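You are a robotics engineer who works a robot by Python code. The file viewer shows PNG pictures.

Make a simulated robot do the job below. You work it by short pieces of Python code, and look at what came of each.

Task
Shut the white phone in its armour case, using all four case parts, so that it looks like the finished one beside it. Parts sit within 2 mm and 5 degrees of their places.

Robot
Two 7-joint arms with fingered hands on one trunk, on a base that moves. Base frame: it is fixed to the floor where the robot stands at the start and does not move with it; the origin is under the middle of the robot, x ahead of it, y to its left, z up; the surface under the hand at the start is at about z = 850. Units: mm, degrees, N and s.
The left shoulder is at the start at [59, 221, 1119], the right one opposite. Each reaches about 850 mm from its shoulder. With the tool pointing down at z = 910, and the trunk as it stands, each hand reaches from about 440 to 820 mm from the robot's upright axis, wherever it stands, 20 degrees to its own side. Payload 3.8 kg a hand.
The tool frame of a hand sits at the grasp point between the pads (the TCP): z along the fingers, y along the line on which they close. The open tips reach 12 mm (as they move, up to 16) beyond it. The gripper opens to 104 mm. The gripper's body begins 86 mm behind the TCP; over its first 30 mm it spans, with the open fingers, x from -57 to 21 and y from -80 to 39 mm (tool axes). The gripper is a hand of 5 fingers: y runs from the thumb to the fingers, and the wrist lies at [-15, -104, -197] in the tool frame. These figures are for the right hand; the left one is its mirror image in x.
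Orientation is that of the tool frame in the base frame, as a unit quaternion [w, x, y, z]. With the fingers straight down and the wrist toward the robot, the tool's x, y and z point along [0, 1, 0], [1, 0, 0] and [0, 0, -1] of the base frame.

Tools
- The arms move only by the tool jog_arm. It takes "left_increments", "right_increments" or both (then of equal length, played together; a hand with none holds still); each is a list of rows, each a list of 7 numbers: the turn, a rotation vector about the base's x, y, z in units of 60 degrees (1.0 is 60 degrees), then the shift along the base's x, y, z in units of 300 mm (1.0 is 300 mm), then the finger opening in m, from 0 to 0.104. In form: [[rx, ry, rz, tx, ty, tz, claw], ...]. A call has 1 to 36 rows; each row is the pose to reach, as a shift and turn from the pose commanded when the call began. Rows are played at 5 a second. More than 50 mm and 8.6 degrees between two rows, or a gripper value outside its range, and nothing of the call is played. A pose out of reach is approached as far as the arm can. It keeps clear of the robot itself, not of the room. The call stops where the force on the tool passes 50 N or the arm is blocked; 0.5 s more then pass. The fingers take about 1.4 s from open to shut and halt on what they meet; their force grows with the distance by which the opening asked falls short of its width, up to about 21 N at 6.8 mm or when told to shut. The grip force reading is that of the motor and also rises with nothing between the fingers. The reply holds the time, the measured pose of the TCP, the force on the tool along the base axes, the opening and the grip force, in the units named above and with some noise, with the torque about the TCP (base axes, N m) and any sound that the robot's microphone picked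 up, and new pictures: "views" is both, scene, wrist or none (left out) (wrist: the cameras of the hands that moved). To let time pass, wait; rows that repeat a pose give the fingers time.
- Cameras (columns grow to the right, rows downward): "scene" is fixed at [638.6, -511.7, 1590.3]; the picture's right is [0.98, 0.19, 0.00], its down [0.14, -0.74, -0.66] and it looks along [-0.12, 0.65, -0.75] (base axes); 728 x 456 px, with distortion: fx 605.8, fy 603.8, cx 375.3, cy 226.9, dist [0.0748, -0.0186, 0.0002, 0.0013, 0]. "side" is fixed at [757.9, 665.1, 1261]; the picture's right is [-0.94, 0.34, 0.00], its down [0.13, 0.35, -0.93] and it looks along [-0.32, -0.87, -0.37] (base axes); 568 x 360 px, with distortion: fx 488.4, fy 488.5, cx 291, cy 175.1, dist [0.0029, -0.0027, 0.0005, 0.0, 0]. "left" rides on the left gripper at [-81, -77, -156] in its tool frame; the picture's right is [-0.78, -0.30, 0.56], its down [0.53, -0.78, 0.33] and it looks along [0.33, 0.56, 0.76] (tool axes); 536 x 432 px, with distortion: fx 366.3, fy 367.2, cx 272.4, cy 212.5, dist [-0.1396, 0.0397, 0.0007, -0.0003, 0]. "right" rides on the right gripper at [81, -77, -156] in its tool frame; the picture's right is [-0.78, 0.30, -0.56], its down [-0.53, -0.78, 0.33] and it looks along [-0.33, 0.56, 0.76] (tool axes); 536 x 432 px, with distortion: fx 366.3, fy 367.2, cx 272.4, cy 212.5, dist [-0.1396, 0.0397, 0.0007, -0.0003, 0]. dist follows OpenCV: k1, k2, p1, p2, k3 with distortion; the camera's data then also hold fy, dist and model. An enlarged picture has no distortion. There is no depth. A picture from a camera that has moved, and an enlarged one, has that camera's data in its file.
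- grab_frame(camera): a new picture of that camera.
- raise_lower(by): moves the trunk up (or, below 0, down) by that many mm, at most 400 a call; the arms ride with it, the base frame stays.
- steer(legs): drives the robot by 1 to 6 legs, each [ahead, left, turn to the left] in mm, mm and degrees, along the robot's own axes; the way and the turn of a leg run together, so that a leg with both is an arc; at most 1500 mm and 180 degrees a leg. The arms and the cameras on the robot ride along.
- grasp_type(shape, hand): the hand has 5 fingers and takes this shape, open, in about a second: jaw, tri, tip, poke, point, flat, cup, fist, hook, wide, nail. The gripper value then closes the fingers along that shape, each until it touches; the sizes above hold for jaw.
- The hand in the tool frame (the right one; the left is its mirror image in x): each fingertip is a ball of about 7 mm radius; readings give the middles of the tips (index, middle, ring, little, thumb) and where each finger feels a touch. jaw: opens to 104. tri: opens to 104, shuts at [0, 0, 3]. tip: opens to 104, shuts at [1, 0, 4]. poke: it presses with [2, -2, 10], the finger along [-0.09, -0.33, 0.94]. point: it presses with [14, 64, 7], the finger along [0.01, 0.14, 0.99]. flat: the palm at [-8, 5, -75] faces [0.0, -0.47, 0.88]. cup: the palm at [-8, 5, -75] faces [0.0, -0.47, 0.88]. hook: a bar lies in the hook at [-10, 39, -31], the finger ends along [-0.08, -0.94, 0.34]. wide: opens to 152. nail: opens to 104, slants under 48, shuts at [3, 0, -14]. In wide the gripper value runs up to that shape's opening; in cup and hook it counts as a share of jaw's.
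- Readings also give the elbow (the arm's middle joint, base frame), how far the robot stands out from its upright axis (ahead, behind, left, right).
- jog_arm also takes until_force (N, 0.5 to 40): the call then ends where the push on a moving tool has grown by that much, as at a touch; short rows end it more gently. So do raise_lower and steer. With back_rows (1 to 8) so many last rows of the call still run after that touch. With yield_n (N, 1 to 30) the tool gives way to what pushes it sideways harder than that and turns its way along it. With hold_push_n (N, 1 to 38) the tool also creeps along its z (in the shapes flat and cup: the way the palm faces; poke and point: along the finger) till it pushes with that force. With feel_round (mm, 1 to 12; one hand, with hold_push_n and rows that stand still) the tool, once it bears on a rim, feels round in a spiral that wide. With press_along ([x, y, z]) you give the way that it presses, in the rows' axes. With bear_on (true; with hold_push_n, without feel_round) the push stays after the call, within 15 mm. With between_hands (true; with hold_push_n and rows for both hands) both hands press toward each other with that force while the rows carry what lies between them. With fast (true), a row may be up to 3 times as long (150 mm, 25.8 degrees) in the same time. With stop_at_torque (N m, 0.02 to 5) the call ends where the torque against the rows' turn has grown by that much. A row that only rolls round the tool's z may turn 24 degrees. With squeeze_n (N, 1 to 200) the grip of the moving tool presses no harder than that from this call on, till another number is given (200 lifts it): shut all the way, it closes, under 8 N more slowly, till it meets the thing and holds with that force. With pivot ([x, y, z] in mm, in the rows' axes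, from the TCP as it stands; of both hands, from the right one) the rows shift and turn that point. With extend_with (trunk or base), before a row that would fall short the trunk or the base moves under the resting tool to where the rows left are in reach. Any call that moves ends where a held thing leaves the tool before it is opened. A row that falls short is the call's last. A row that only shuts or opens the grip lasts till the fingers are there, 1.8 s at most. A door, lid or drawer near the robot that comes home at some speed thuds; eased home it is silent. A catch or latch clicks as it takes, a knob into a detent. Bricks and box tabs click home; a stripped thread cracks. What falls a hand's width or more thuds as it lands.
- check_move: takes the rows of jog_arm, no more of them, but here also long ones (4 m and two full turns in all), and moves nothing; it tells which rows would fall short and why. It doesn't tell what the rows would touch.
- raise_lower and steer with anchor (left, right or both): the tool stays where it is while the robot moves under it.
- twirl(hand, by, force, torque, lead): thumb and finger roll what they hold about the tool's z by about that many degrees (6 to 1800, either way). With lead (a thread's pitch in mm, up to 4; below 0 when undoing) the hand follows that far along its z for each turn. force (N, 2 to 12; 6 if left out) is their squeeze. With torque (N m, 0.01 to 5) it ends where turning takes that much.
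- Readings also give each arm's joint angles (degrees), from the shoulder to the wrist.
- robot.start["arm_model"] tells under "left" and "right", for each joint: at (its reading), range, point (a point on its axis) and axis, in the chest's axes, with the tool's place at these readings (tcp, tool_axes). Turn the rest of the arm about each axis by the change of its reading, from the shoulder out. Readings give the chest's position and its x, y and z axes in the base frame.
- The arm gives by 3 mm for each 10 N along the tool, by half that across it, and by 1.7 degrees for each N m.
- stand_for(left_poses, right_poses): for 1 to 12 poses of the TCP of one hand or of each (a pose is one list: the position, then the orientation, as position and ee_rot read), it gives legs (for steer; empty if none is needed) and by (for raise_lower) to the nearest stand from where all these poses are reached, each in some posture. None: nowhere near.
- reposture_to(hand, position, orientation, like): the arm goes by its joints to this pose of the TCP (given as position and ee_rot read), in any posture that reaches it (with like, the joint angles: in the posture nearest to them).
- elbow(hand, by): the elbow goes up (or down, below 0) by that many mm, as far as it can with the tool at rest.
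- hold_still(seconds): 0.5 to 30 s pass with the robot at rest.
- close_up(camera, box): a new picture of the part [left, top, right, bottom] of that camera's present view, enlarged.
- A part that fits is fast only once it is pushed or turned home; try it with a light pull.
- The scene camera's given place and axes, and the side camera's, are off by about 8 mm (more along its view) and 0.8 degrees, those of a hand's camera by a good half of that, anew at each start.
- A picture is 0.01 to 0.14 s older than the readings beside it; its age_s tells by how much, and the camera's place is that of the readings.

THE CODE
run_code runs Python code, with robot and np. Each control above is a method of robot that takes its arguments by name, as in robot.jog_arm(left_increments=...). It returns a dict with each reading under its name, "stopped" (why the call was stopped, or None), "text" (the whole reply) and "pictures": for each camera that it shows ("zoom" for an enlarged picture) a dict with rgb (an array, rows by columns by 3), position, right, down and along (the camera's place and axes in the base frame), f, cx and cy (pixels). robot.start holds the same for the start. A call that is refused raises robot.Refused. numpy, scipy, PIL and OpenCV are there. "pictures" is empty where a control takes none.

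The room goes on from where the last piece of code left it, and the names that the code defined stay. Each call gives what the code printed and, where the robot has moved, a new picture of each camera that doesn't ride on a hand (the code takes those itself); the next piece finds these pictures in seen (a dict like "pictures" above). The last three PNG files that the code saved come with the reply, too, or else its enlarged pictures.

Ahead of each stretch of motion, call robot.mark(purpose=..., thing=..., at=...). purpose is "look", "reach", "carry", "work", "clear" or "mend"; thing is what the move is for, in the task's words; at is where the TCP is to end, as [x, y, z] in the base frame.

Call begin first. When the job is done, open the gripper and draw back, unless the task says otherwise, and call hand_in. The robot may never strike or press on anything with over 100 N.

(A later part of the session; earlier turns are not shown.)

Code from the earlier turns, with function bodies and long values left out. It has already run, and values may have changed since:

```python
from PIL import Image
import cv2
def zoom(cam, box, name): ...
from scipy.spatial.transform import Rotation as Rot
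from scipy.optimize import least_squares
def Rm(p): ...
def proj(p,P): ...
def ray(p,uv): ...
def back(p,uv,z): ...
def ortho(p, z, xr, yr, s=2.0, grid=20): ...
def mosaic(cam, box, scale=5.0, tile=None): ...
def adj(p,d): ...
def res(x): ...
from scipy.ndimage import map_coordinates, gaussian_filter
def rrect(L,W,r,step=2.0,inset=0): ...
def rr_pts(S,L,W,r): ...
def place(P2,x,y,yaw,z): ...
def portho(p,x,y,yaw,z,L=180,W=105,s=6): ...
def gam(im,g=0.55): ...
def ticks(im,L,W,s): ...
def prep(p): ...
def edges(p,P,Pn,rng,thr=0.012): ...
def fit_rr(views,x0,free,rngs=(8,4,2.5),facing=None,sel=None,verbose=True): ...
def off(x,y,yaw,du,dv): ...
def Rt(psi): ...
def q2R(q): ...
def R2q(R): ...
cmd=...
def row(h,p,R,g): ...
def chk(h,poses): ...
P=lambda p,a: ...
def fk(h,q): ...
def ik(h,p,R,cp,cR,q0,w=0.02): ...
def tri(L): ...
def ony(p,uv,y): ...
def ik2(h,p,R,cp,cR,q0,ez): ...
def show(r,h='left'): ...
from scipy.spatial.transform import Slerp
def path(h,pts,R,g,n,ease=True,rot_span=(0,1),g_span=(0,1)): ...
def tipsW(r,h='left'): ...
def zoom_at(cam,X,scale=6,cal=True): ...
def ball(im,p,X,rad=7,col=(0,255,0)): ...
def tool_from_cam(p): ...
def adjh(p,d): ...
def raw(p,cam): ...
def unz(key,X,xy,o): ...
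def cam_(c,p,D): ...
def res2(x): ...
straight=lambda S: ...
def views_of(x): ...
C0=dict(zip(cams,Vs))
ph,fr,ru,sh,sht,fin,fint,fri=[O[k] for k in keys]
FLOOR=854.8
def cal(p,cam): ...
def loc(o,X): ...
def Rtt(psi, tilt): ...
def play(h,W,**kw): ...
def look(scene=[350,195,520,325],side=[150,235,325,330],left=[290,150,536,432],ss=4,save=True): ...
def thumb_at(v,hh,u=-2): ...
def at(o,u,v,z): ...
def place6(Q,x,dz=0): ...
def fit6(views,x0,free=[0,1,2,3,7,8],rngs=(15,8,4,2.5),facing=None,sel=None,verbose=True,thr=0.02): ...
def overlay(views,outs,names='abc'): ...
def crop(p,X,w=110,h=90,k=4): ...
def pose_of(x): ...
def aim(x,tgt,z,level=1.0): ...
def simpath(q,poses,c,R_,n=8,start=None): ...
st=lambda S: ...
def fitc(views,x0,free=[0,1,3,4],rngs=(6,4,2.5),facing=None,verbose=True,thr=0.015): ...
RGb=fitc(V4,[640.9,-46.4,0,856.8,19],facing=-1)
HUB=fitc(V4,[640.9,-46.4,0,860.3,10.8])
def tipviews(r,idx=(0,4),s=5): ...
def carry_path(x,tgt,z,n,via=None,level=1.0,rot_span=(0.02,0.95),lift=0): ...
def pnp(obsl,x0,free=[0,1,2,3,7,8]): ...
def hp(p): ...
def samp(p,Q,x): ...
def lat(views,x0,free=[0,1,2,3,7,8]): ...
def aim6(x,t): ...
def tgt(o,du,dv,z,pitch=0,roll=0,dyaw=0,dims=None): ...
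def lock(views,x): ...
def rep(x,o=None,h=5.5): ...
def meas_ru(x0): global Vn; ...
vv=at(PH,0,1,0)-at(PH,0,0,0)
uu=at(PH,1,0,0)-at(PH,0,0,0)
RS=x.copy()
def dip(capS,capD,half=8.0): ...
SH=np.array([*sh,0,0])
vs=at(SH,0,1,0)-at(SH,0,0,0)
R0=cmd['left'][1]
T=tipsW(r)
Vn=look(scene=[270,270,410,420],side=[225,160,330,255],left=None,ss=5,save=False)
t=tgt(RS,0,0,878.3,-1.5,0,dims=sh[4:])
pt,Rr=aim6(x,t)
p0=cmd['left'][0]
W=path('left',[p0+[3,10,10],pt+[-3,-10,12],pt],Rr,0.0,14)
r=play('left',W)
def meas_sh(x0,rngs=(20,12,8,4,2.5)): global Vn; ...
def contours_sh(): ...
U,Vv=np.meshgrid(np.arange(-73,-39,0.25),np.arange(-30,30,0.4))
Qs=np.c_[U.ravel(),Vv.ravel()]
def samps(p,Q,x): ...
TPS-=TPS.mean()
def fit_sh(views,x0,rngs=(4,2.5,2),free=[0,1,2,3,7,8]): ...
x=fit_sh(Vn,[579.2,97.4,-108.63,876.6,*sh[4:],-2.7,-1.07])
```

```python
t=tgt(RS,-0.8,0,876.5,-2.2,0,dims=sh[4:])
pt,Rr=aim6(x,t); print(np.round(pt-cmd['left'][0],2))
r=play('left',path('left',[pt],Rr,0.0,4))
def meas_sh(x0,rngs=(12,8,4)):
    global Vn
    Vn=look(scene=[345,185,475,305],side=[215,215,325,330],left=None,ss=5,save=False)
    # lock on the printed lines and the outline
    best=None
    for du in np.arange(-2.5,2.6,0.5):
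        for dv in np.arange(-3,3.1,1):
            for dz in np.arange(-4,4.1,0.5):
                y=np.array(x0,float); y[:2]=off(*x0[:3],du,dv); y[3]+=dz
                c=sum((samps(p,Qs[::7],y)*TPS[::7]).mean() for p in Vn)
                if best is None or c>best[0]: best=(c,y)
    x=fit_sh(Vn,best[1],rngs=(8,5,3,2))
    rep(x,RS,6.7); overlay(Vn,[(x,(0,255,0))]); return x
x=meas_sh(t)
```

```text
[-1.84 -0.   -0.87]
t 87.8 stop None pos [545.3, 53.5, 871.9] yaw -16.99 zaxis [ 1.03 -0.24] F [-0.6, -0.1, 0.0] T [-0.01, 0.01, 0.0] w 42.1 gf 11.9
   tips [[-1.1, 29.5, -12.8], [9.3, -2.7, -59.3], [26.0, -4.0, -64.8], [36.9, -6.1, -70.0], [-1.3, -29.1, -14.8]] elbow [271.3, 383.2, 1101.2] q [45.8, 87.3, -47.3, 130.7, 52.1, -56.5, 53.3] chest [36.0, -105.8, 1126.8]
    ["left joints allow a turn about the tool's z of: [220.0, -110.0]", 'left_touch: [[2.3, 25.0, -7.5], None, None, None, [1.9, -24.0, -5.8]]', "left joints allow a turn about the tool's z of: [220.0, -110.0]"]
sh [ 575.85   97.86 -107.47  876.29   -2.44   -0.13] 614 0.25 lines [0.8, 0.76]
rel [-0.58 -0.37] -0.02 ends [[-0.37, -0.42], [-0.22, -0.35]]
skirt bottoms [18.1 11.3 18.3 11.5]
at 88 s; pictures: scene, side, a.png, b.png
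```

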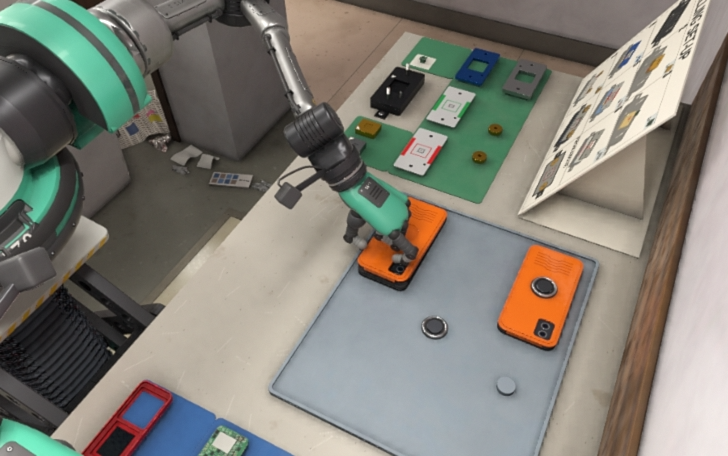

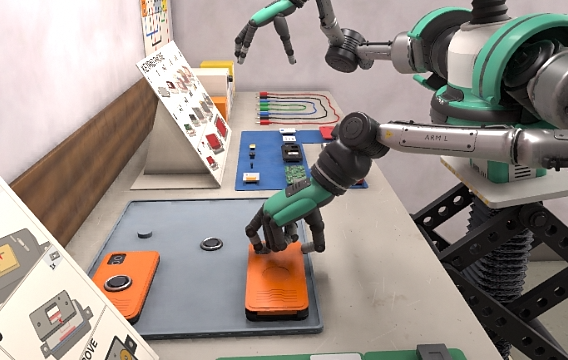

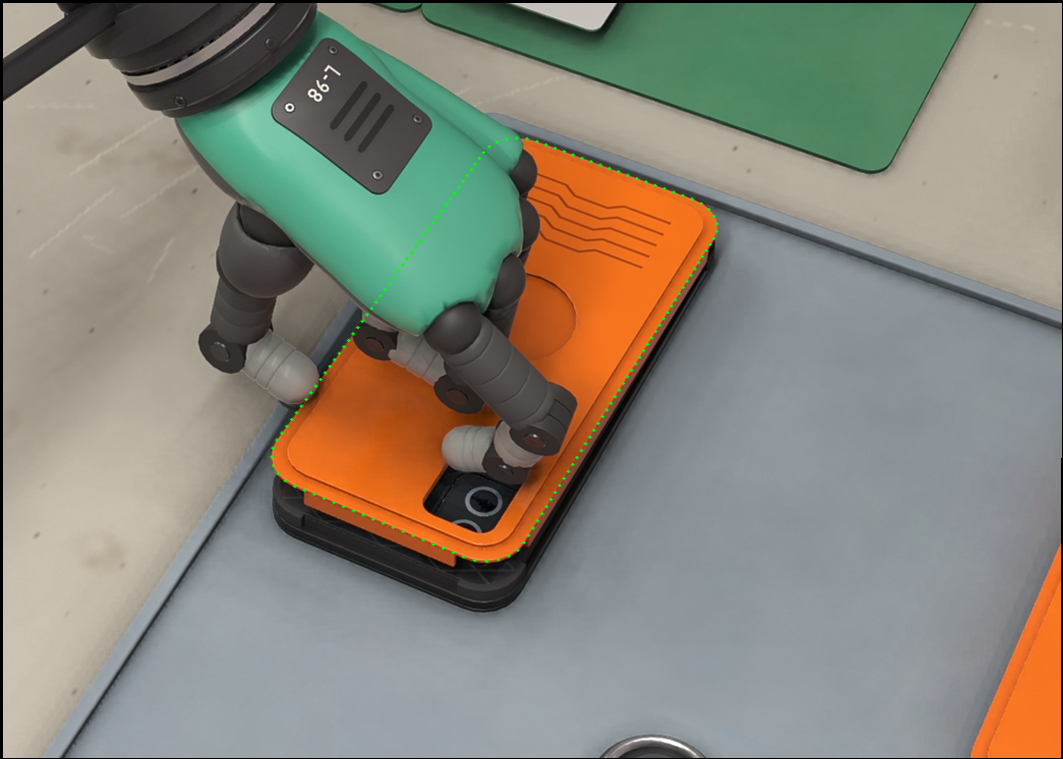

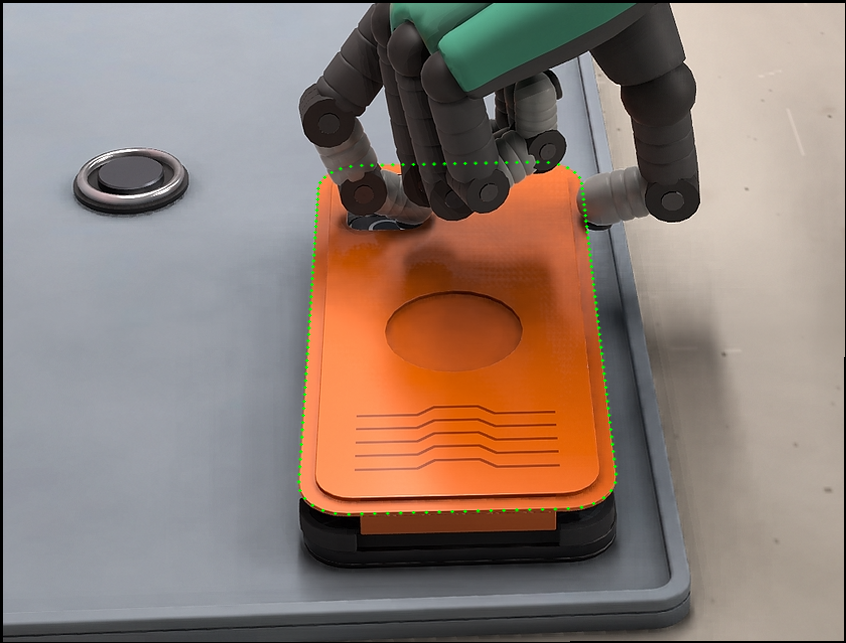

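```python
t=tgt(RS,-0.3,0,871.8,-2.2,0,dims=sh[4:])
pt,Rr=aim6(x,t); pt=pt+0.15*vv; print(np.round(pt-cmd['left'][0],2))
r=play('left',path('left',[pt],Rr,0.0,5))
x=meas_sh(t)
```

```text
[ 0.46 -0.42 -4.74]
t 89.1 stop None pos [546.5, 54.4, 866.1] yaw -16.84 zaxis [1.35 0.29] F [-0.1, -0.6, 0.4] T [-0.02, 0.0, 0.03] w 42.2 gf 11.9
   tips [[-1.1, 29.5, -12.8], [9.3, -2.7, -59.3], [26.0, -4.0, -64.8], [36.9, -6.1, -70.0], [-1.3, -29.1, -14.8]] elbow [275.3, 378.1, 1099.3] q [45.5, 86.6, -47.6, 130.5, 50.6, -56.9, 53.7] chest [35.9, -105.8, 1126.9]
    ["left joints allow a turn about the tool's z of: [220.0, -110.0]", 'left_touch: [[2.4, 24.6, -6.4], None, None, None, [2.4, -23.6, -6.1]]', "left joints allow a turn about the tool's z of: [220.0, -110.0]"]
sh [ 576.89   98.13 -107.12  872.53   -1.85    0.02] 610 0.25 lines [0.8, 0.71]
rel [-1.15  0.54] 0.32 ends [[-0.98, 0.99], [-0.89, 0.1]]
skirt bottoms [13.6  8.5 13.6  8.4]
at 89 s; pictures: scene, side, a.png, b.png
```

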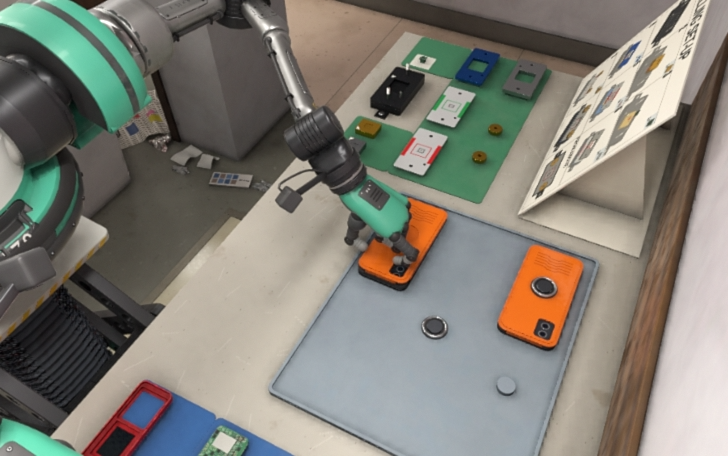

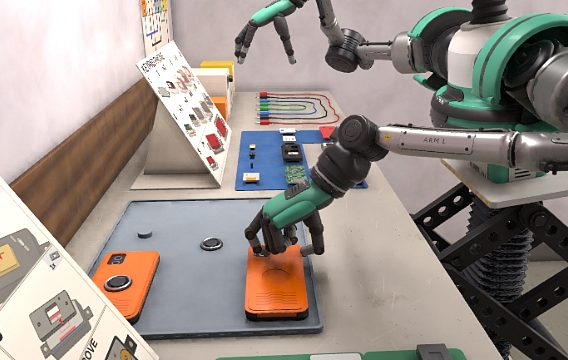

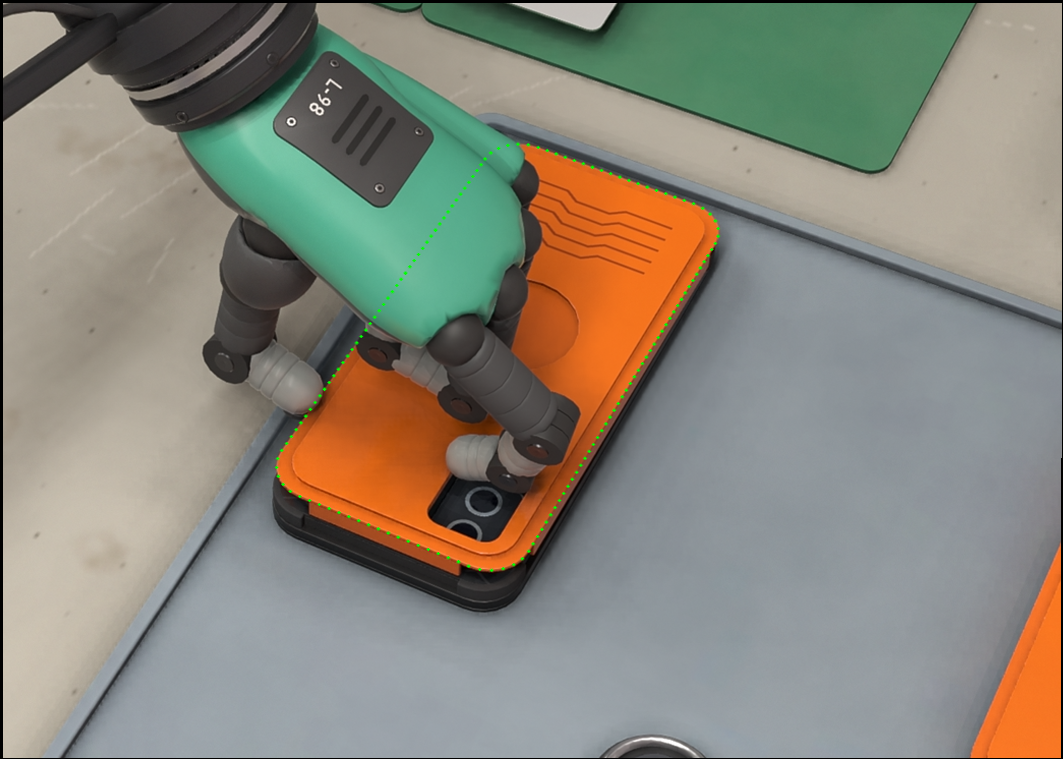

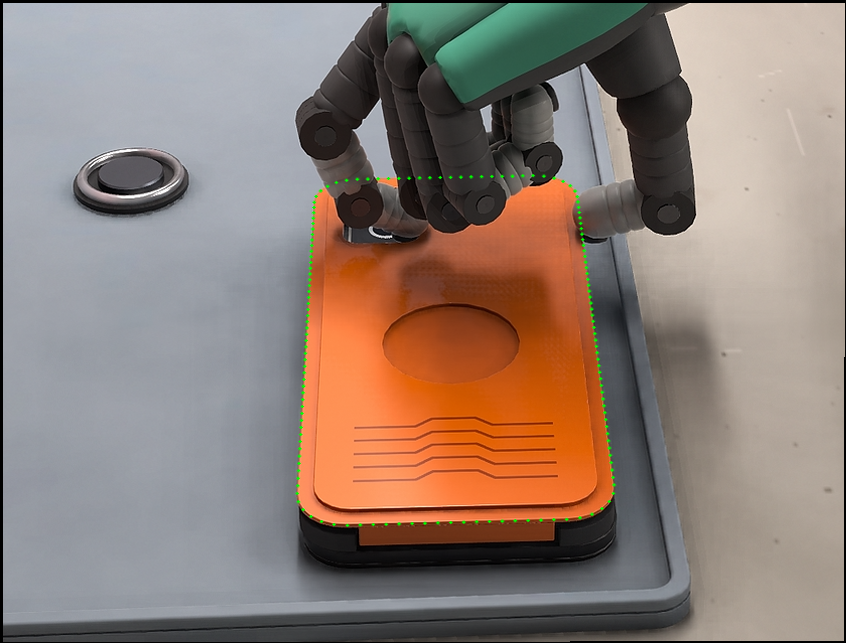

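```python
t1=tgt(RS,0,0,872.3,-1.85,0,dims=sh[4:]); t2=tgt(RS,0,0,868.3,-0.8,0,dims=sh[4:])
P1=aim6(x,t1); P2=aim6(x,t2)
Sl=Slerp([0,1],Rot.from_matrix([P1[1],P2[1]]))
W=[(P1[0],P1[1],0.0)]+[(P1[0]+(P2[0]-P1[0])*s_,Sl(s_).as_matrix(),0.0) for s_ in (0.1,0.3,0.55,0.8,1)]
print(np.round(P1[0]-cmd['left'][0],2),np.round(P2[0]-cmd['left'][0],2))
r=play('left',W,until_force=4)
x=meas_sh(t2)
```

```text
[-1.11 -0.75 -0.23] [-1.07 -0.62 -5.17]
t 90.8 stop None pos [545.1, 52.5, 861.3] yaw -17.10 zaxis [1.68 1.39] F [0.3, -0.6, -0.1] T [0.0, 0.02, 0.02] w 42.2 gf 12.1
   tips [[-1.1, 29.5, -12.8], [9.3, -2.7, -59.3], [26.0, -4.0, -64.8], [36.9, -6.1, -70.0], [-1.3, -29.1, -14.8]] elbow [274.9, 380.5, 1091.8] q [44.9, 85.7, -48.0, 130.8, 48.2, -57.8, 54.4] chest [36.1, -105.9, 1126.8]
    ["left joints allow a turn about the tool's z of: [220.0, -110.0]", 'left_touch: [[3.1, 25.1, -6.7], None, None, None, [1.9, -24.0, -6.4]]', "left joints allow a turn about the tool's z of: [220.0, -110.0]"]
sh [ 575.4    96.52 -107.41  867.78   -0.52    0.11] 630 0.25 lines [0.82, 0.68]
rel [ 0.83 -0.4 ] 0.03 ends [[0.89, -0.34], [0.9, -0.42]]
skirt bottoms [7.1 5.6 6.9 5.5]
at 91 s; pictures: scene, side, a.png, b.png
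```

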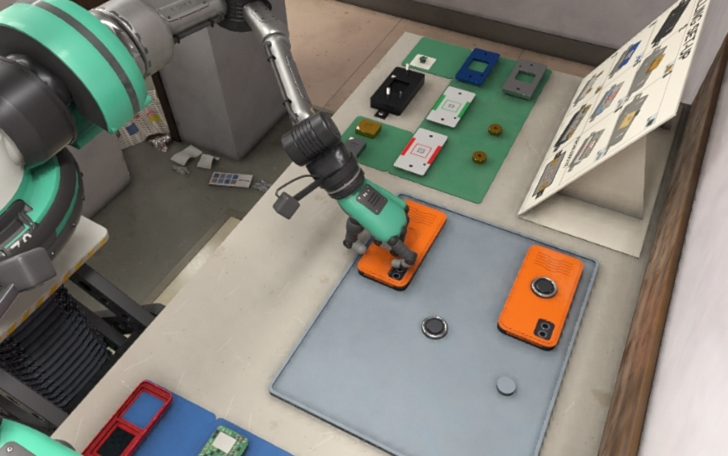

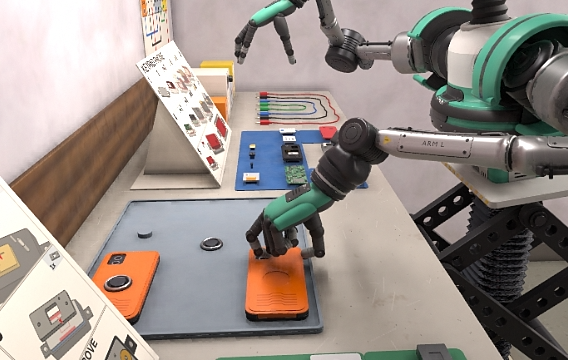

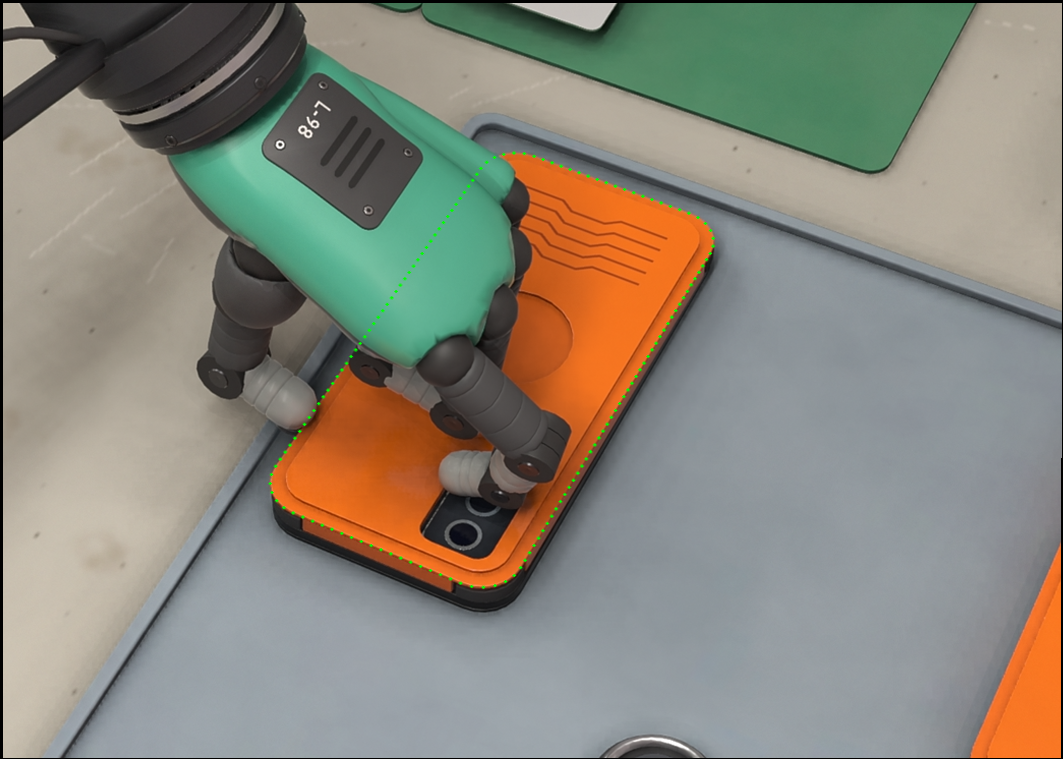

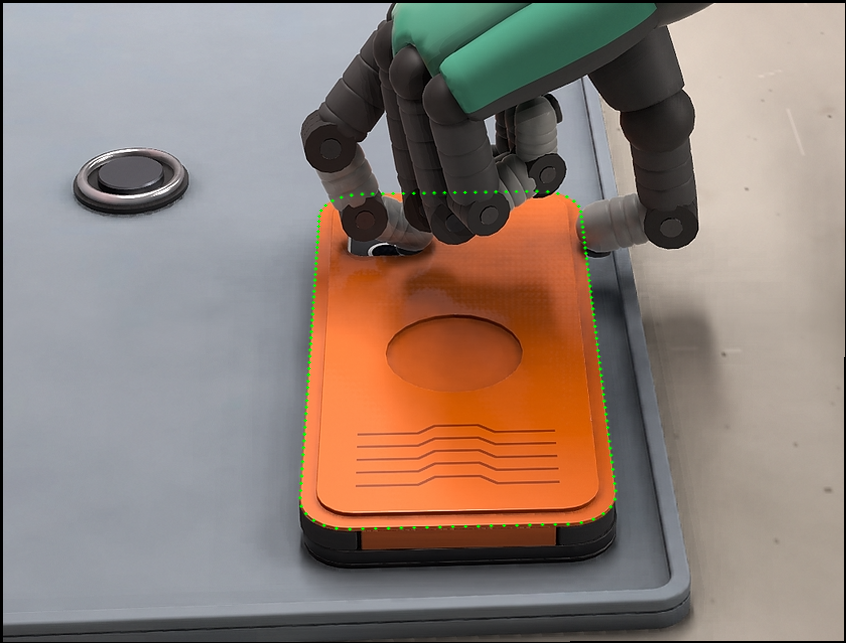

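```python
robot.mark(purpose='clear',thing='orange shell',at=[545,53,870])
p0,R0=cmd['left'][0]-0.7*uu+0.2*vv+[0,0,-0.4],cmd['left'][1]
r=play('left',[(p0,R0,0.0),(p0,R0,0.049),(p0,R0,0.049),(p0,R0,0.049),(p0+[0,0,3],R0,0.049),(p0+[0,0,8],R0,0.049)],squeeze_n=200)
x=meas_sh(tgt(RS,0.3,0,867.1,0,0,dims=sh[4:]))
```

```text
t 92.7 stop None pos [546.4, 53.6, 870.3] yaw -17.11 zaxis [1.78 1.45] F [-0.1, 0.0, -0.3] T [-0.03, 0.02, -0.04] w 49.0 gf 0.0
   tips [[-0.5, 31.1, -13.1], [9.4, -4.1, -47.1], [24.7, -8.1, -56.5], [35.7, -9.5, -62.1], [-1.2, -31.7, -14.6]] elbow [275.5, 375.3, 1095.7] q [45.6, 86.1, -47.3, 130.9, 49.7, -58.3, 53.6] chest [35.9, -105.9, 1126.9]
    ["left joints allow a turn about the tool's z of: [220.0, -110.0]", "left joints allow a turn about the tool's z of: [220.0, -110.0]"]
sh [ 576.17   96.55 -107.37  866.9     0.01   -0.1 ] 640 0.25 lines [0.78, 0.68]
rel [0.57 0.33] 0.07 ends [[0.57, 0.41], [0.57, 0.23]]
skirt bottoms [5.3 5.3 5.5 5.5]
at 93 s; pictures: scene, side, a.png, b.png
```

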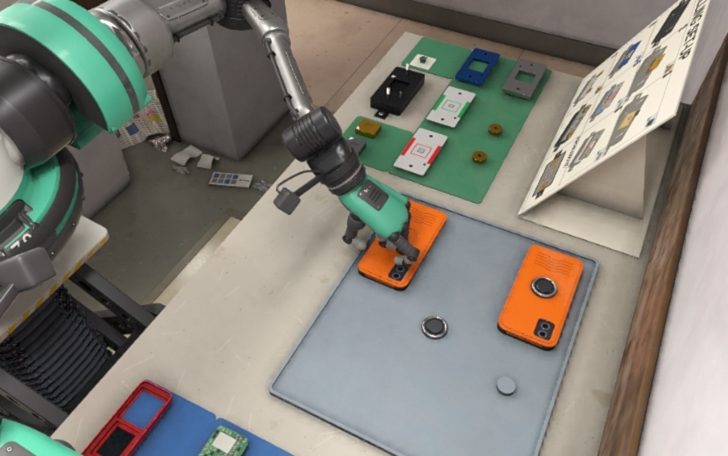

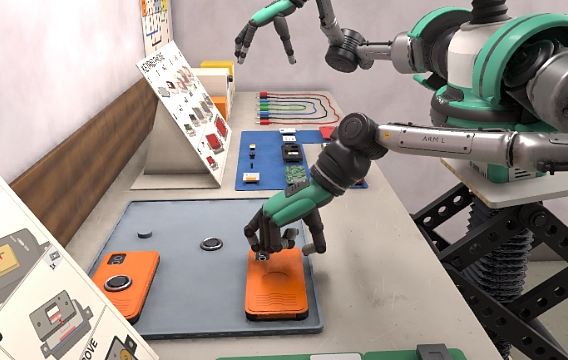

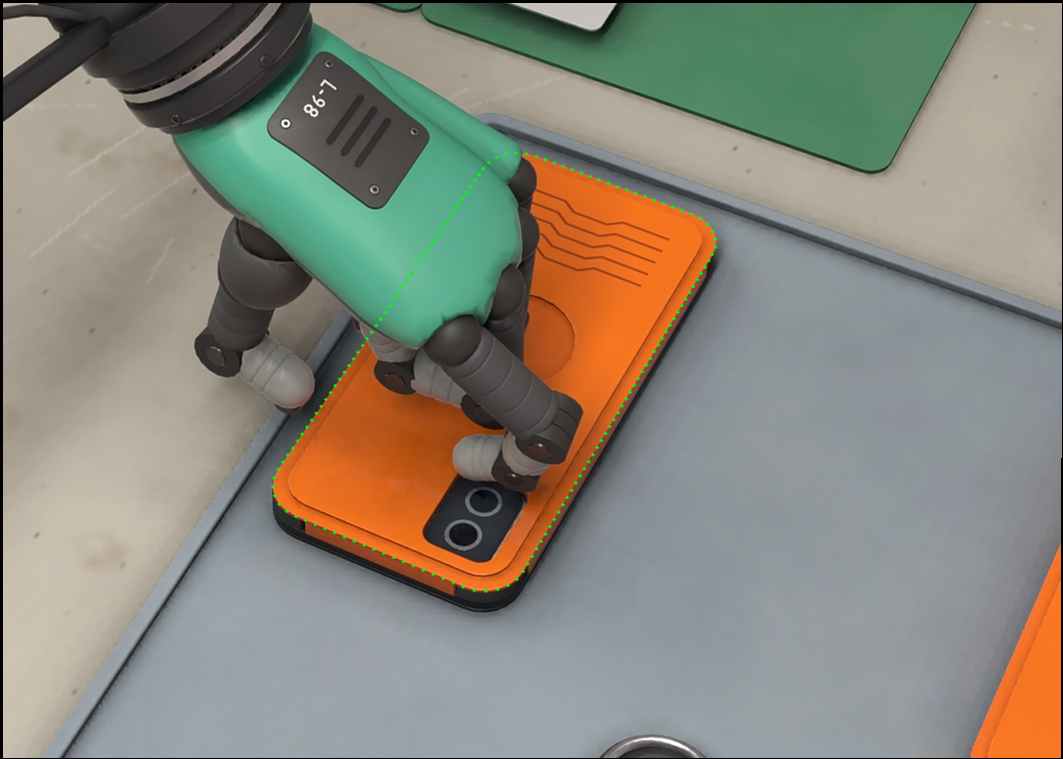

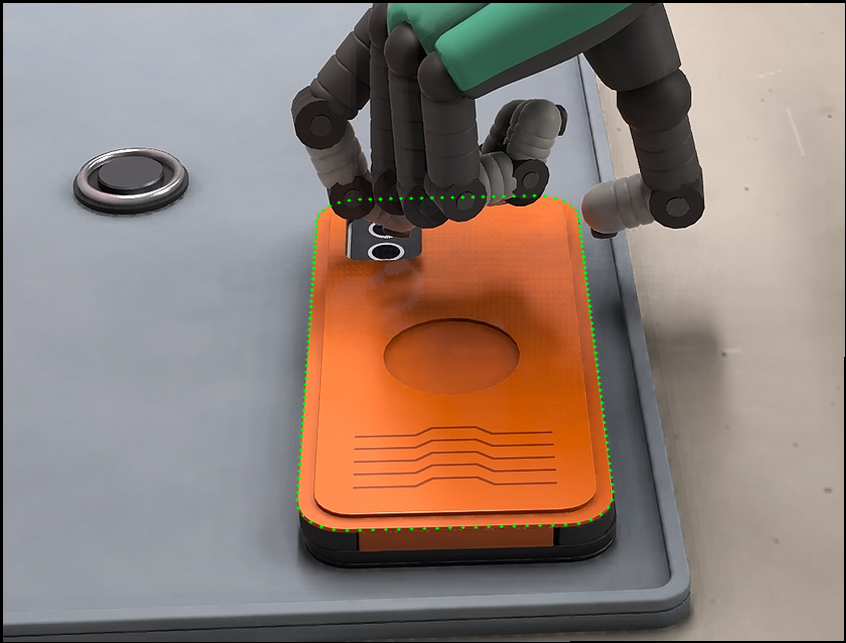

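```python
SS_=x.copy(); Rp=Rtt(SS_[2]+90,0.5)
pc=at(SS_,0,0,868)
robot.mark(purpose='work',thing='orange shell, pressed shut',at=[float(pc[0]),float(pc[1]),862.8])
r=play('left',path('left',[cmd['left'][0]+[0,0,3],pc+[0,0,4],pc],Rp,0.049,5))
r=play('left',[(pc+[0,0,dz],Rp,0.049) for dz in (-4,-7,-10,-13,-16,-19)],until_force=20)
print([l for l in r['text'].split('\n') if 'sound' in l or 'click' in l])
x=meas_sh(SS_)
```

```text
t 94.0 stop None pos [578.0, 96.1, 867.8] yaw -17.41 zaxis [0.53 0.25] F [0.1, -0.3, 0.7] T [-0.03, 0.0, 0.0] w 49.0 gf 0.1
   tips [[-0.5, 31.1, -13.1], [9.4, -4.1, -47.1], [24.7, -8.1, -56.5], [35.7, -9.5, -62.1], [-1.2, -31.7, -14.6]] elbow [266.7, 382.7, 1111.6] q [45.1, 89.7, -46.9, 122.3, 59.6, -50.1, 42.9] chest [36.0, -105.8, 1126.8]
    ["left joints allow a turn about the tool's z of: [200.0, -130.0]", "left joints allow a turn about the tool's z of: [200.0, -130.0]"]
t 95.8 stop stopped in row 6 (left hand): the force on the tool changed by as much as was asked; the commanded pose now lies on the row's line, as far along as the tool got pos [577.0, 96.2, 864.7] yaw -17.25 zaxis [0.46 0.34] F [1.1, 1.1, 2.9] T [0.03, 0.11, -0.04] w 49.2 gf 0.0
   tips [[-1.0, 31.3, -12.4], [9.4, -4.1, -47.1], [24.7, -8.1, -56.5], [35.7, -9.5, -62.1], [-1.4, -31.7, -13.0]] elbow [265.8, 382.4, 1110.3] q [44.6, 89.5, -46.9, 122.2, 59.0, -49.9, 43.2] chest [36.9, -106.4, 1126.0]
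    ["left joints allow a turn about the tool's z of: [200.0, -130.0]", 'heard: snap', "stopped in row 6 (left hand): the force on the tool changed by as much as was asked; the commanded pose now lies on the row's line, as far along as the tool got", 'left_touch: [None, None, None, None, [3.1, -26.7, -5.5]]', "left joints allow a turn about the tool's z of: [200.0, -130.0]"]
[]
sh [ 575.57   96.88 -107.41  867.09    0.01   -0.08] 597 0.25 lines [0.02, 0.69]
rel [ 0.43 -0.34] 0.03 ends [[0.43, -0.31], [0.43, -0.4]]
skirt bottoms [5.5 5.6 5.6 5.7]
at 96 s; pictures: scene, side, a.png, b.png
```

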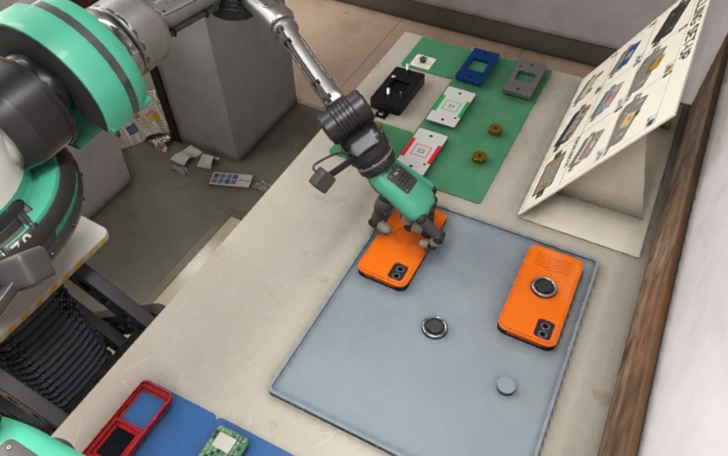

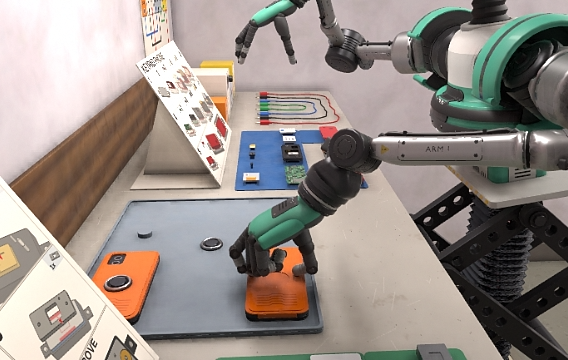

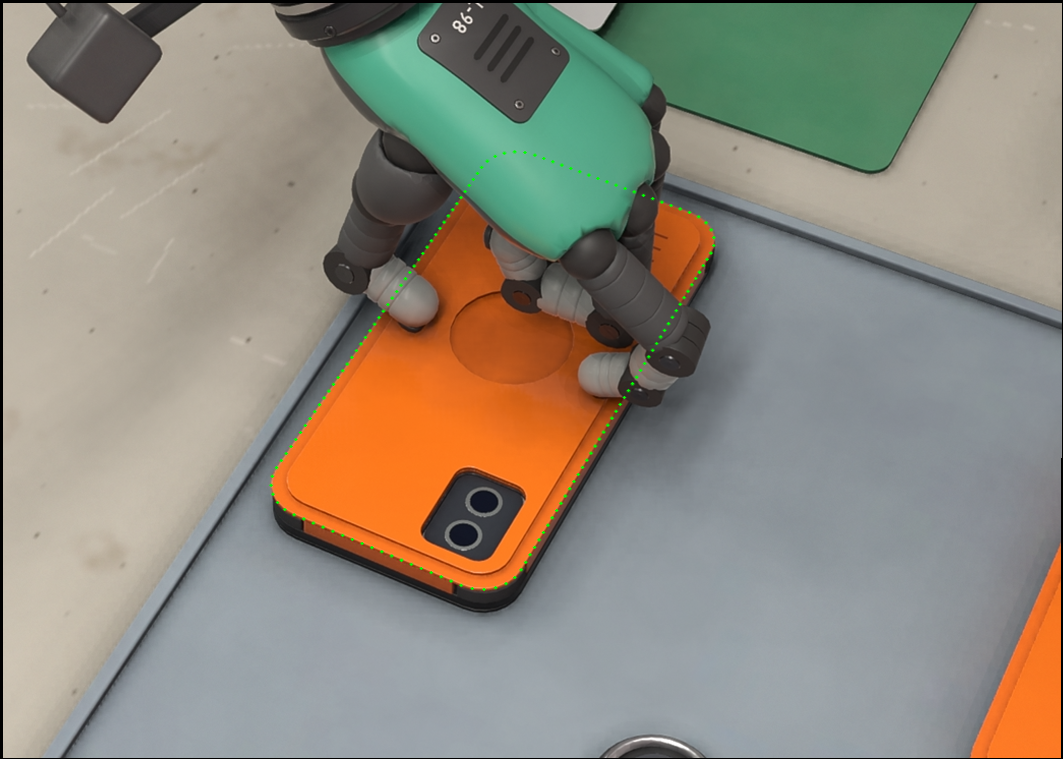

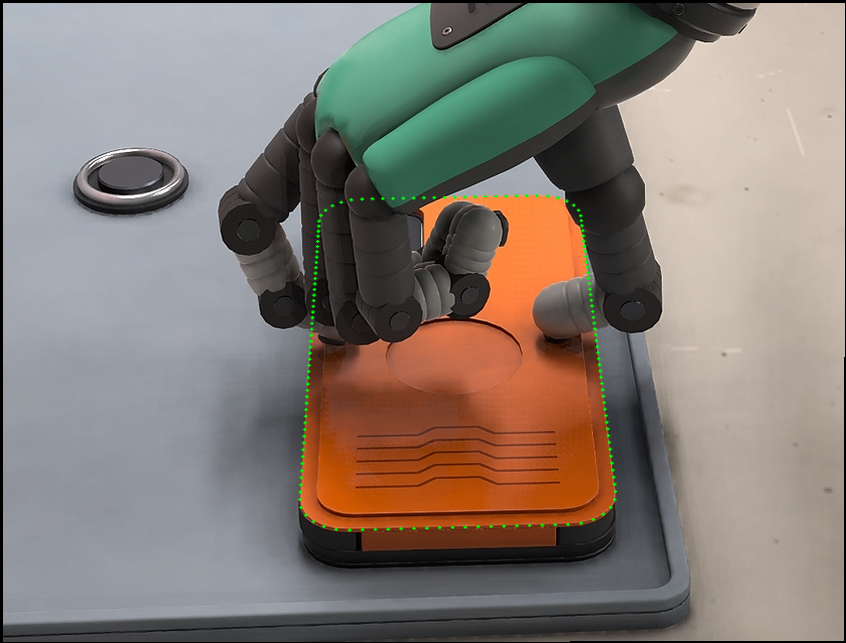

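```python
SS_=x.copy()
RG=np.array([641.25,-46.2]); Rg=Rt(-17.3)
xt=Rg[:,0]
pg=np.array([RG[0],RG[1],849.3])+1.0*xt
robot.mark(purpose='reach',thing='ring holder',at=[float(v) for v in pg])
W=path('left',[cmd['left'][0]+[0,0,25],pg+[0,0,42],pg+[0,0,12]],Rg,0.049,10)
r=play('left',W)
T=tipsW(r); print('tips mid - ring',np.round(T[[0,4]].mean(0)[:2]-RG,1),np.round(T[[0,4],2]-FLOOR,1))
Vn=look(scene=[385,280,485,365],side=[165,205,265,270],left=[220,200,380,380],ss=5,save=False)
hb=fitc(Vn[2:],HUB,free=[0,1],rngs=(14,8,4,2.5)); fitc(Vn[:2],HUB,free=[0,1],rngs=(4,2.5))
for v in Vn:
    for Y in T[[0,4]]: ball(v['rgb'],v,Y,col=(255,0,255))
def circ(views,cs):
    a=np.linspace(0,2*np.pi,48,endpoint=False)
    for p,n in zip(views,'abc'):
        im=p['rgb'].copy()
        for c,col in cs:
            for u,v in proj(p,np.c_[c[0]+c[4]*np.cos(a),c[1]+c[4]*np.sin(a),0*a+c[3]]): cv2.circle(im,(int(u*16),int(v*16)),12,col,-1,cv2.LINE_AA,4)
        Image.fromarray(im).save(n+'.png')
circ(Vn,[(HUB,(0,255,0)),(RGb,(0,255,0))])
```

```text
t 98.2 stop None pos [643.1, -45.6, 860.2] yaw -17.25 zaxis [0.09 0.07] F [0.1, -0.7, 0.1] T [-0.01, 0.04, -0.01] w 49.2 gf 0.1
   tips [[-1.0, 31.3, -12.4], [9.4, -4.1, -47.1], [24.7, -8.1, -56.5], [35.7, -9.5, -62.1], [-0.4, -31.5, -14.1]] elbow [367.0, 276.3, 995.5] q [57.0, 52.2, -49.1, 105.0, 43.6, -71.9, 42.7] chest [37.5, -105.5, 1126.6]
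    ["left joints allow a turn about the tool's z of: [160.0, -150.0]", "left joints allow a turn about the tool's z of: [160.0, -150.0]"]
tips mid - ring [ 1.5 -0.1] [17.8 19.5]
circle [639.89 -47.23 859.81  10.81] 31 0.82
circle [641.41 -46.33 859.81  10.81] 125 0.83
at 98 s; pictures: scene, side, a.png, b.png, c.png
```

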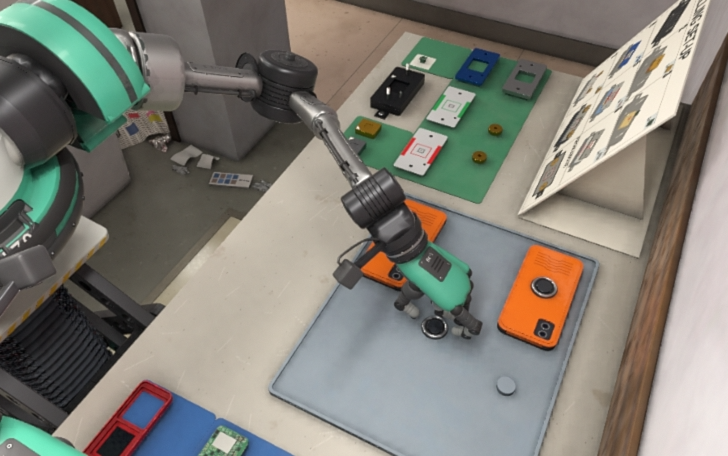

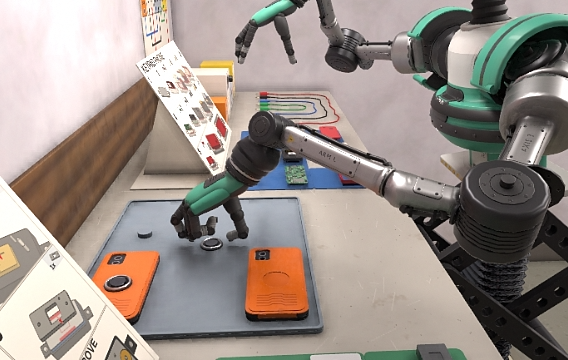

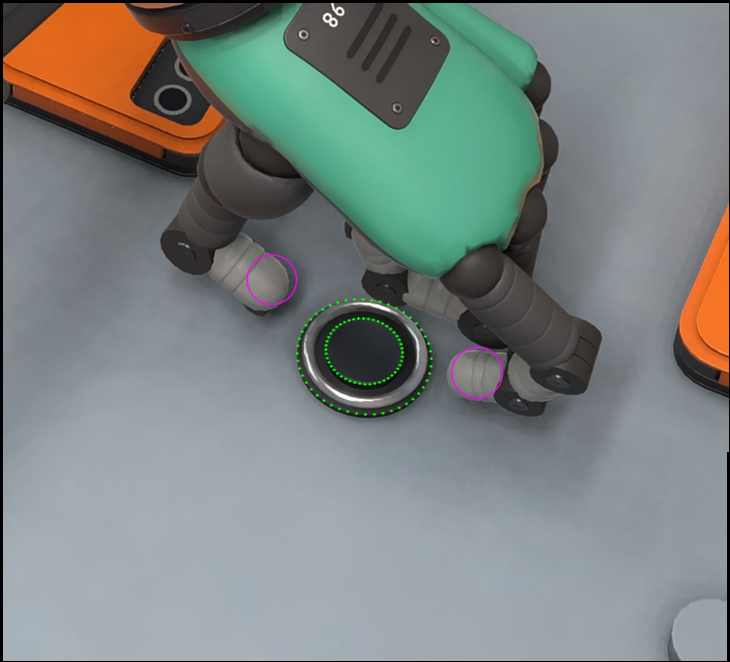

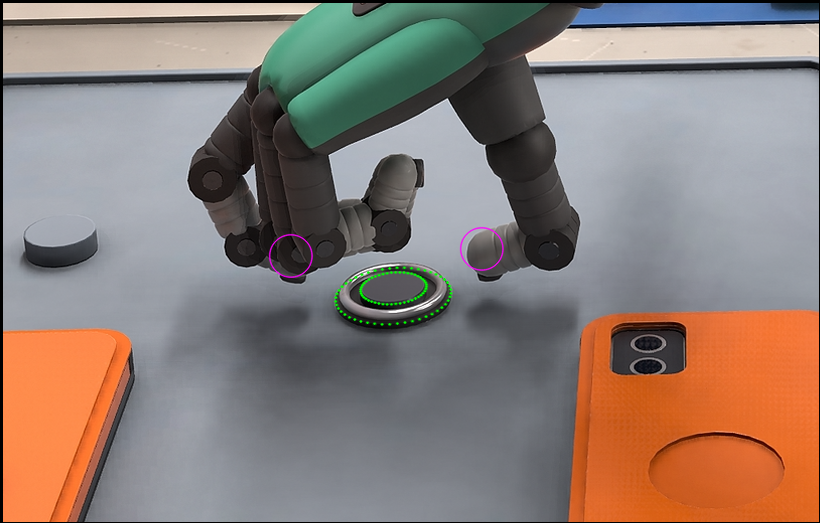

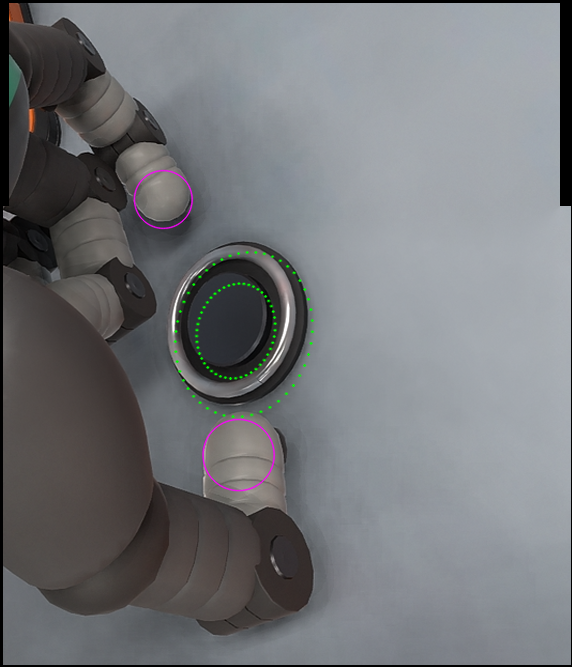

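```python
p1=cmd['left'][0].copy()
r=play('left',[(np.array([p1[0],p1[1],z]),Rg,0.049) for z in (857,853,850.5,849.3,848.7)])
p0=cmd['left'][0].copy()
r=play('left',[(p0,Rg,0.0)]*4,squeeze_n=8)
T=tipsW(r); print(np.round(T[[0,4]]-[*RG,FLOOR],1))
tipviews(r)
```

```text
t 99.5 stop None pos [643.1, -45.8, 850.0] yaw -17.73 zaxis [-0.12 -0.23] F [-1.6, 0.5, 5.0] T [0.01, -0.02, 0.03] w 48.7 gf 0.1
   tips [[-1.0, 31.3, -12.4], [9.4, -4.1, -47.1], [24.7, -8.1, -56.5], [35.7, -9.5, -62.1], [-0.4, -31.5, -14.1]] elbow [363.2, 276.4, 995.4] q [56.0, 52.3, -49.3, 104.3, 43.4, -70.3, 42.2] chest [36.7, -106.5, 1127.2]
    ["left joints allow a turn about the tool's z of: [150.0, -150.0]", 'left_touch: [[-4.0, 28.6, -6.8], None, None, None, [3.4, -27.0, -6.1]]', "left joints allow a turn about the tool's z of: [150.0, -150.0]"]
t 100.8 stop None pos [641.8, -44.7, 849.2] yaw -17.82 zaxis [-0.12 -0.23] F [-0.7, 0.0, 1.0] T [-0.02, -0.06, -0.07] w 33.1 gf 8.1
   tips [[-1.7, 22.8, -13.3], [8.3, -3.9, -48.4], [25.0, -7.7, -57.3], [35.8, -8.2, -62.6], [-2.5, -25.3, -14.7]] elbow [363.0, 275.3, 996.7] q [55.8, 52.4, -49.3, 104.3, 43.4, -70.0, 42.2] chest [37.2, -106.7, 1127.2]
    ["left joints allow a turn about the tool's z of: [150.0, -150.0]", 'left_mean force: [0.62, -0.28, 3.19]', 'left_touch: [[-0.9, 17.8, -7.9], None, None, None, [1.3, -19.0, -8.6]]', "left joints allow a turn about the tool's z of: [150.0, -150.0]"]
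[[ 21.8  -7.    7.7]
 [-24.3   6.9   9.1]]
at 101 s; pictures: scene, side, a.png, b.png
```

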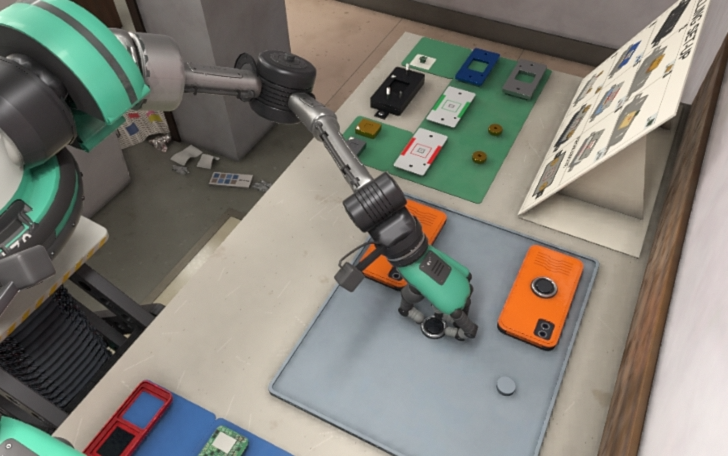

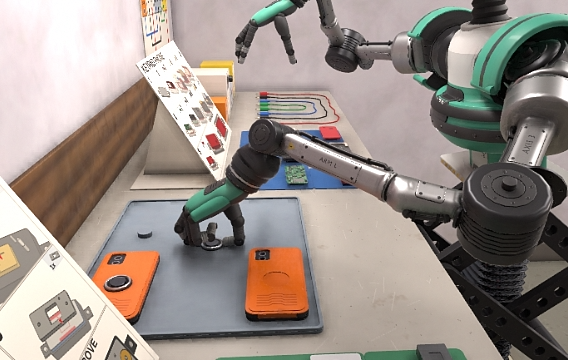

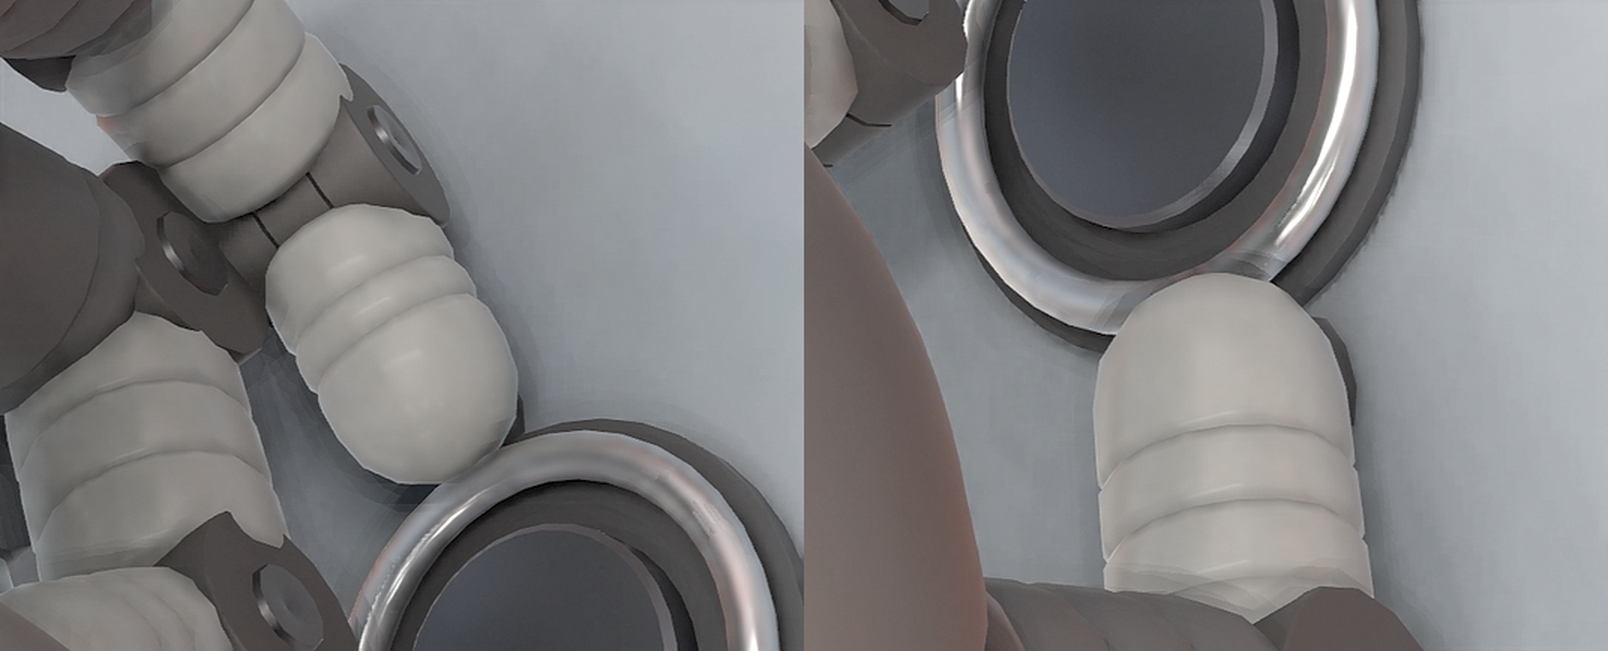

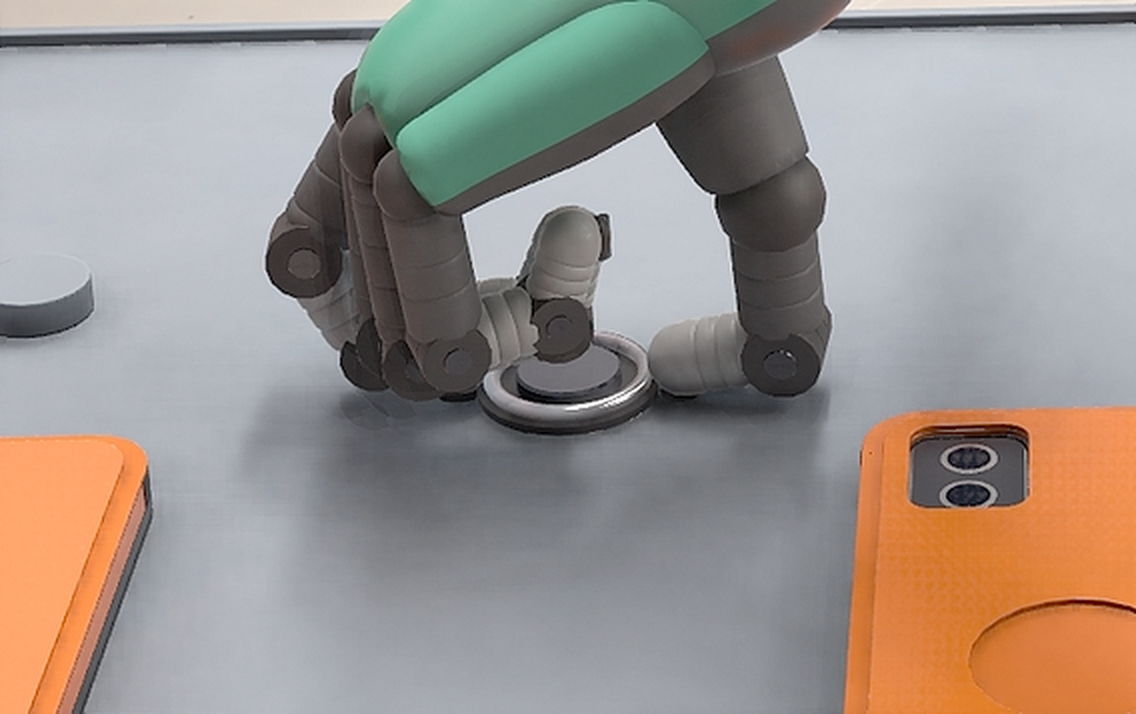

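```python
REC2=at(SS_,-8.0,-0.05,868.55); print(REC2)
d=np.array([REC2[0]-640.6,REC2[1]+46.0,17.8])
robot.mark(purpose='carry',thing='ring holder into the recess of the shell',at=[float(v) for v in p0+d+[0,0,-4]])
W=[(p0+[0,0,dz],Rg,0.0) for dz in (1.5,5)]
cmd_keep=cmd['left']; cmd['left']=[p0+[0,0,5],Rg,0.0]
W2=path('left',[p0+[0,0,38],p0+d+[0,0,22],p0+d],Rg,0.0,12); cmd['left']=cmd_keep
W=W+[(p0+[0,0,10],Rg,0.0)]+[w for w in W2 if w[0][2]>p0[2]+13]
r=play('left',W)
Vn=look(scene=[365,195,455,275],side=[235,235,320,310],left=[220,200,380,380],ss=6,save=True)
```

```text
[577.91957349 104.53305115 868.55      ]
t 104.2 stop None pos [579.3, 105.4, 865.4] yaw -17.82 zaxis [-0.19 -0.14] F [0.5, -0.9, 0.0] T [-0.02, -0.04, 0.01] w 32.0 gf 8.0
   tips [[-1.7, 22.8, -13.3], [9.1, -2.2, -59.6], [25.1, -4.4, -64.5], [36.9, -6.2, -70.2], [-2.5, -25.3, -14.7]] elbow [264.1, 382.2, 1115.4] q [41.6, 90.8, -44.4, 121.1, 61.7, -48.1, 40.8] chest [36.7, -105.3, 1128.1]
    ["left joints allow a turn about the tool's z of: [200.0, -130.0]", 'left_touch: [[0.8, 17.4, -8.3], None, None, None, [-0.7, -18.5, -7.9]]', "left joints allow a turn about the tool's z of: [200.0, -130.0]"]
at 104 s; pictures: scene, side, a.png, b.png, c.png
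```

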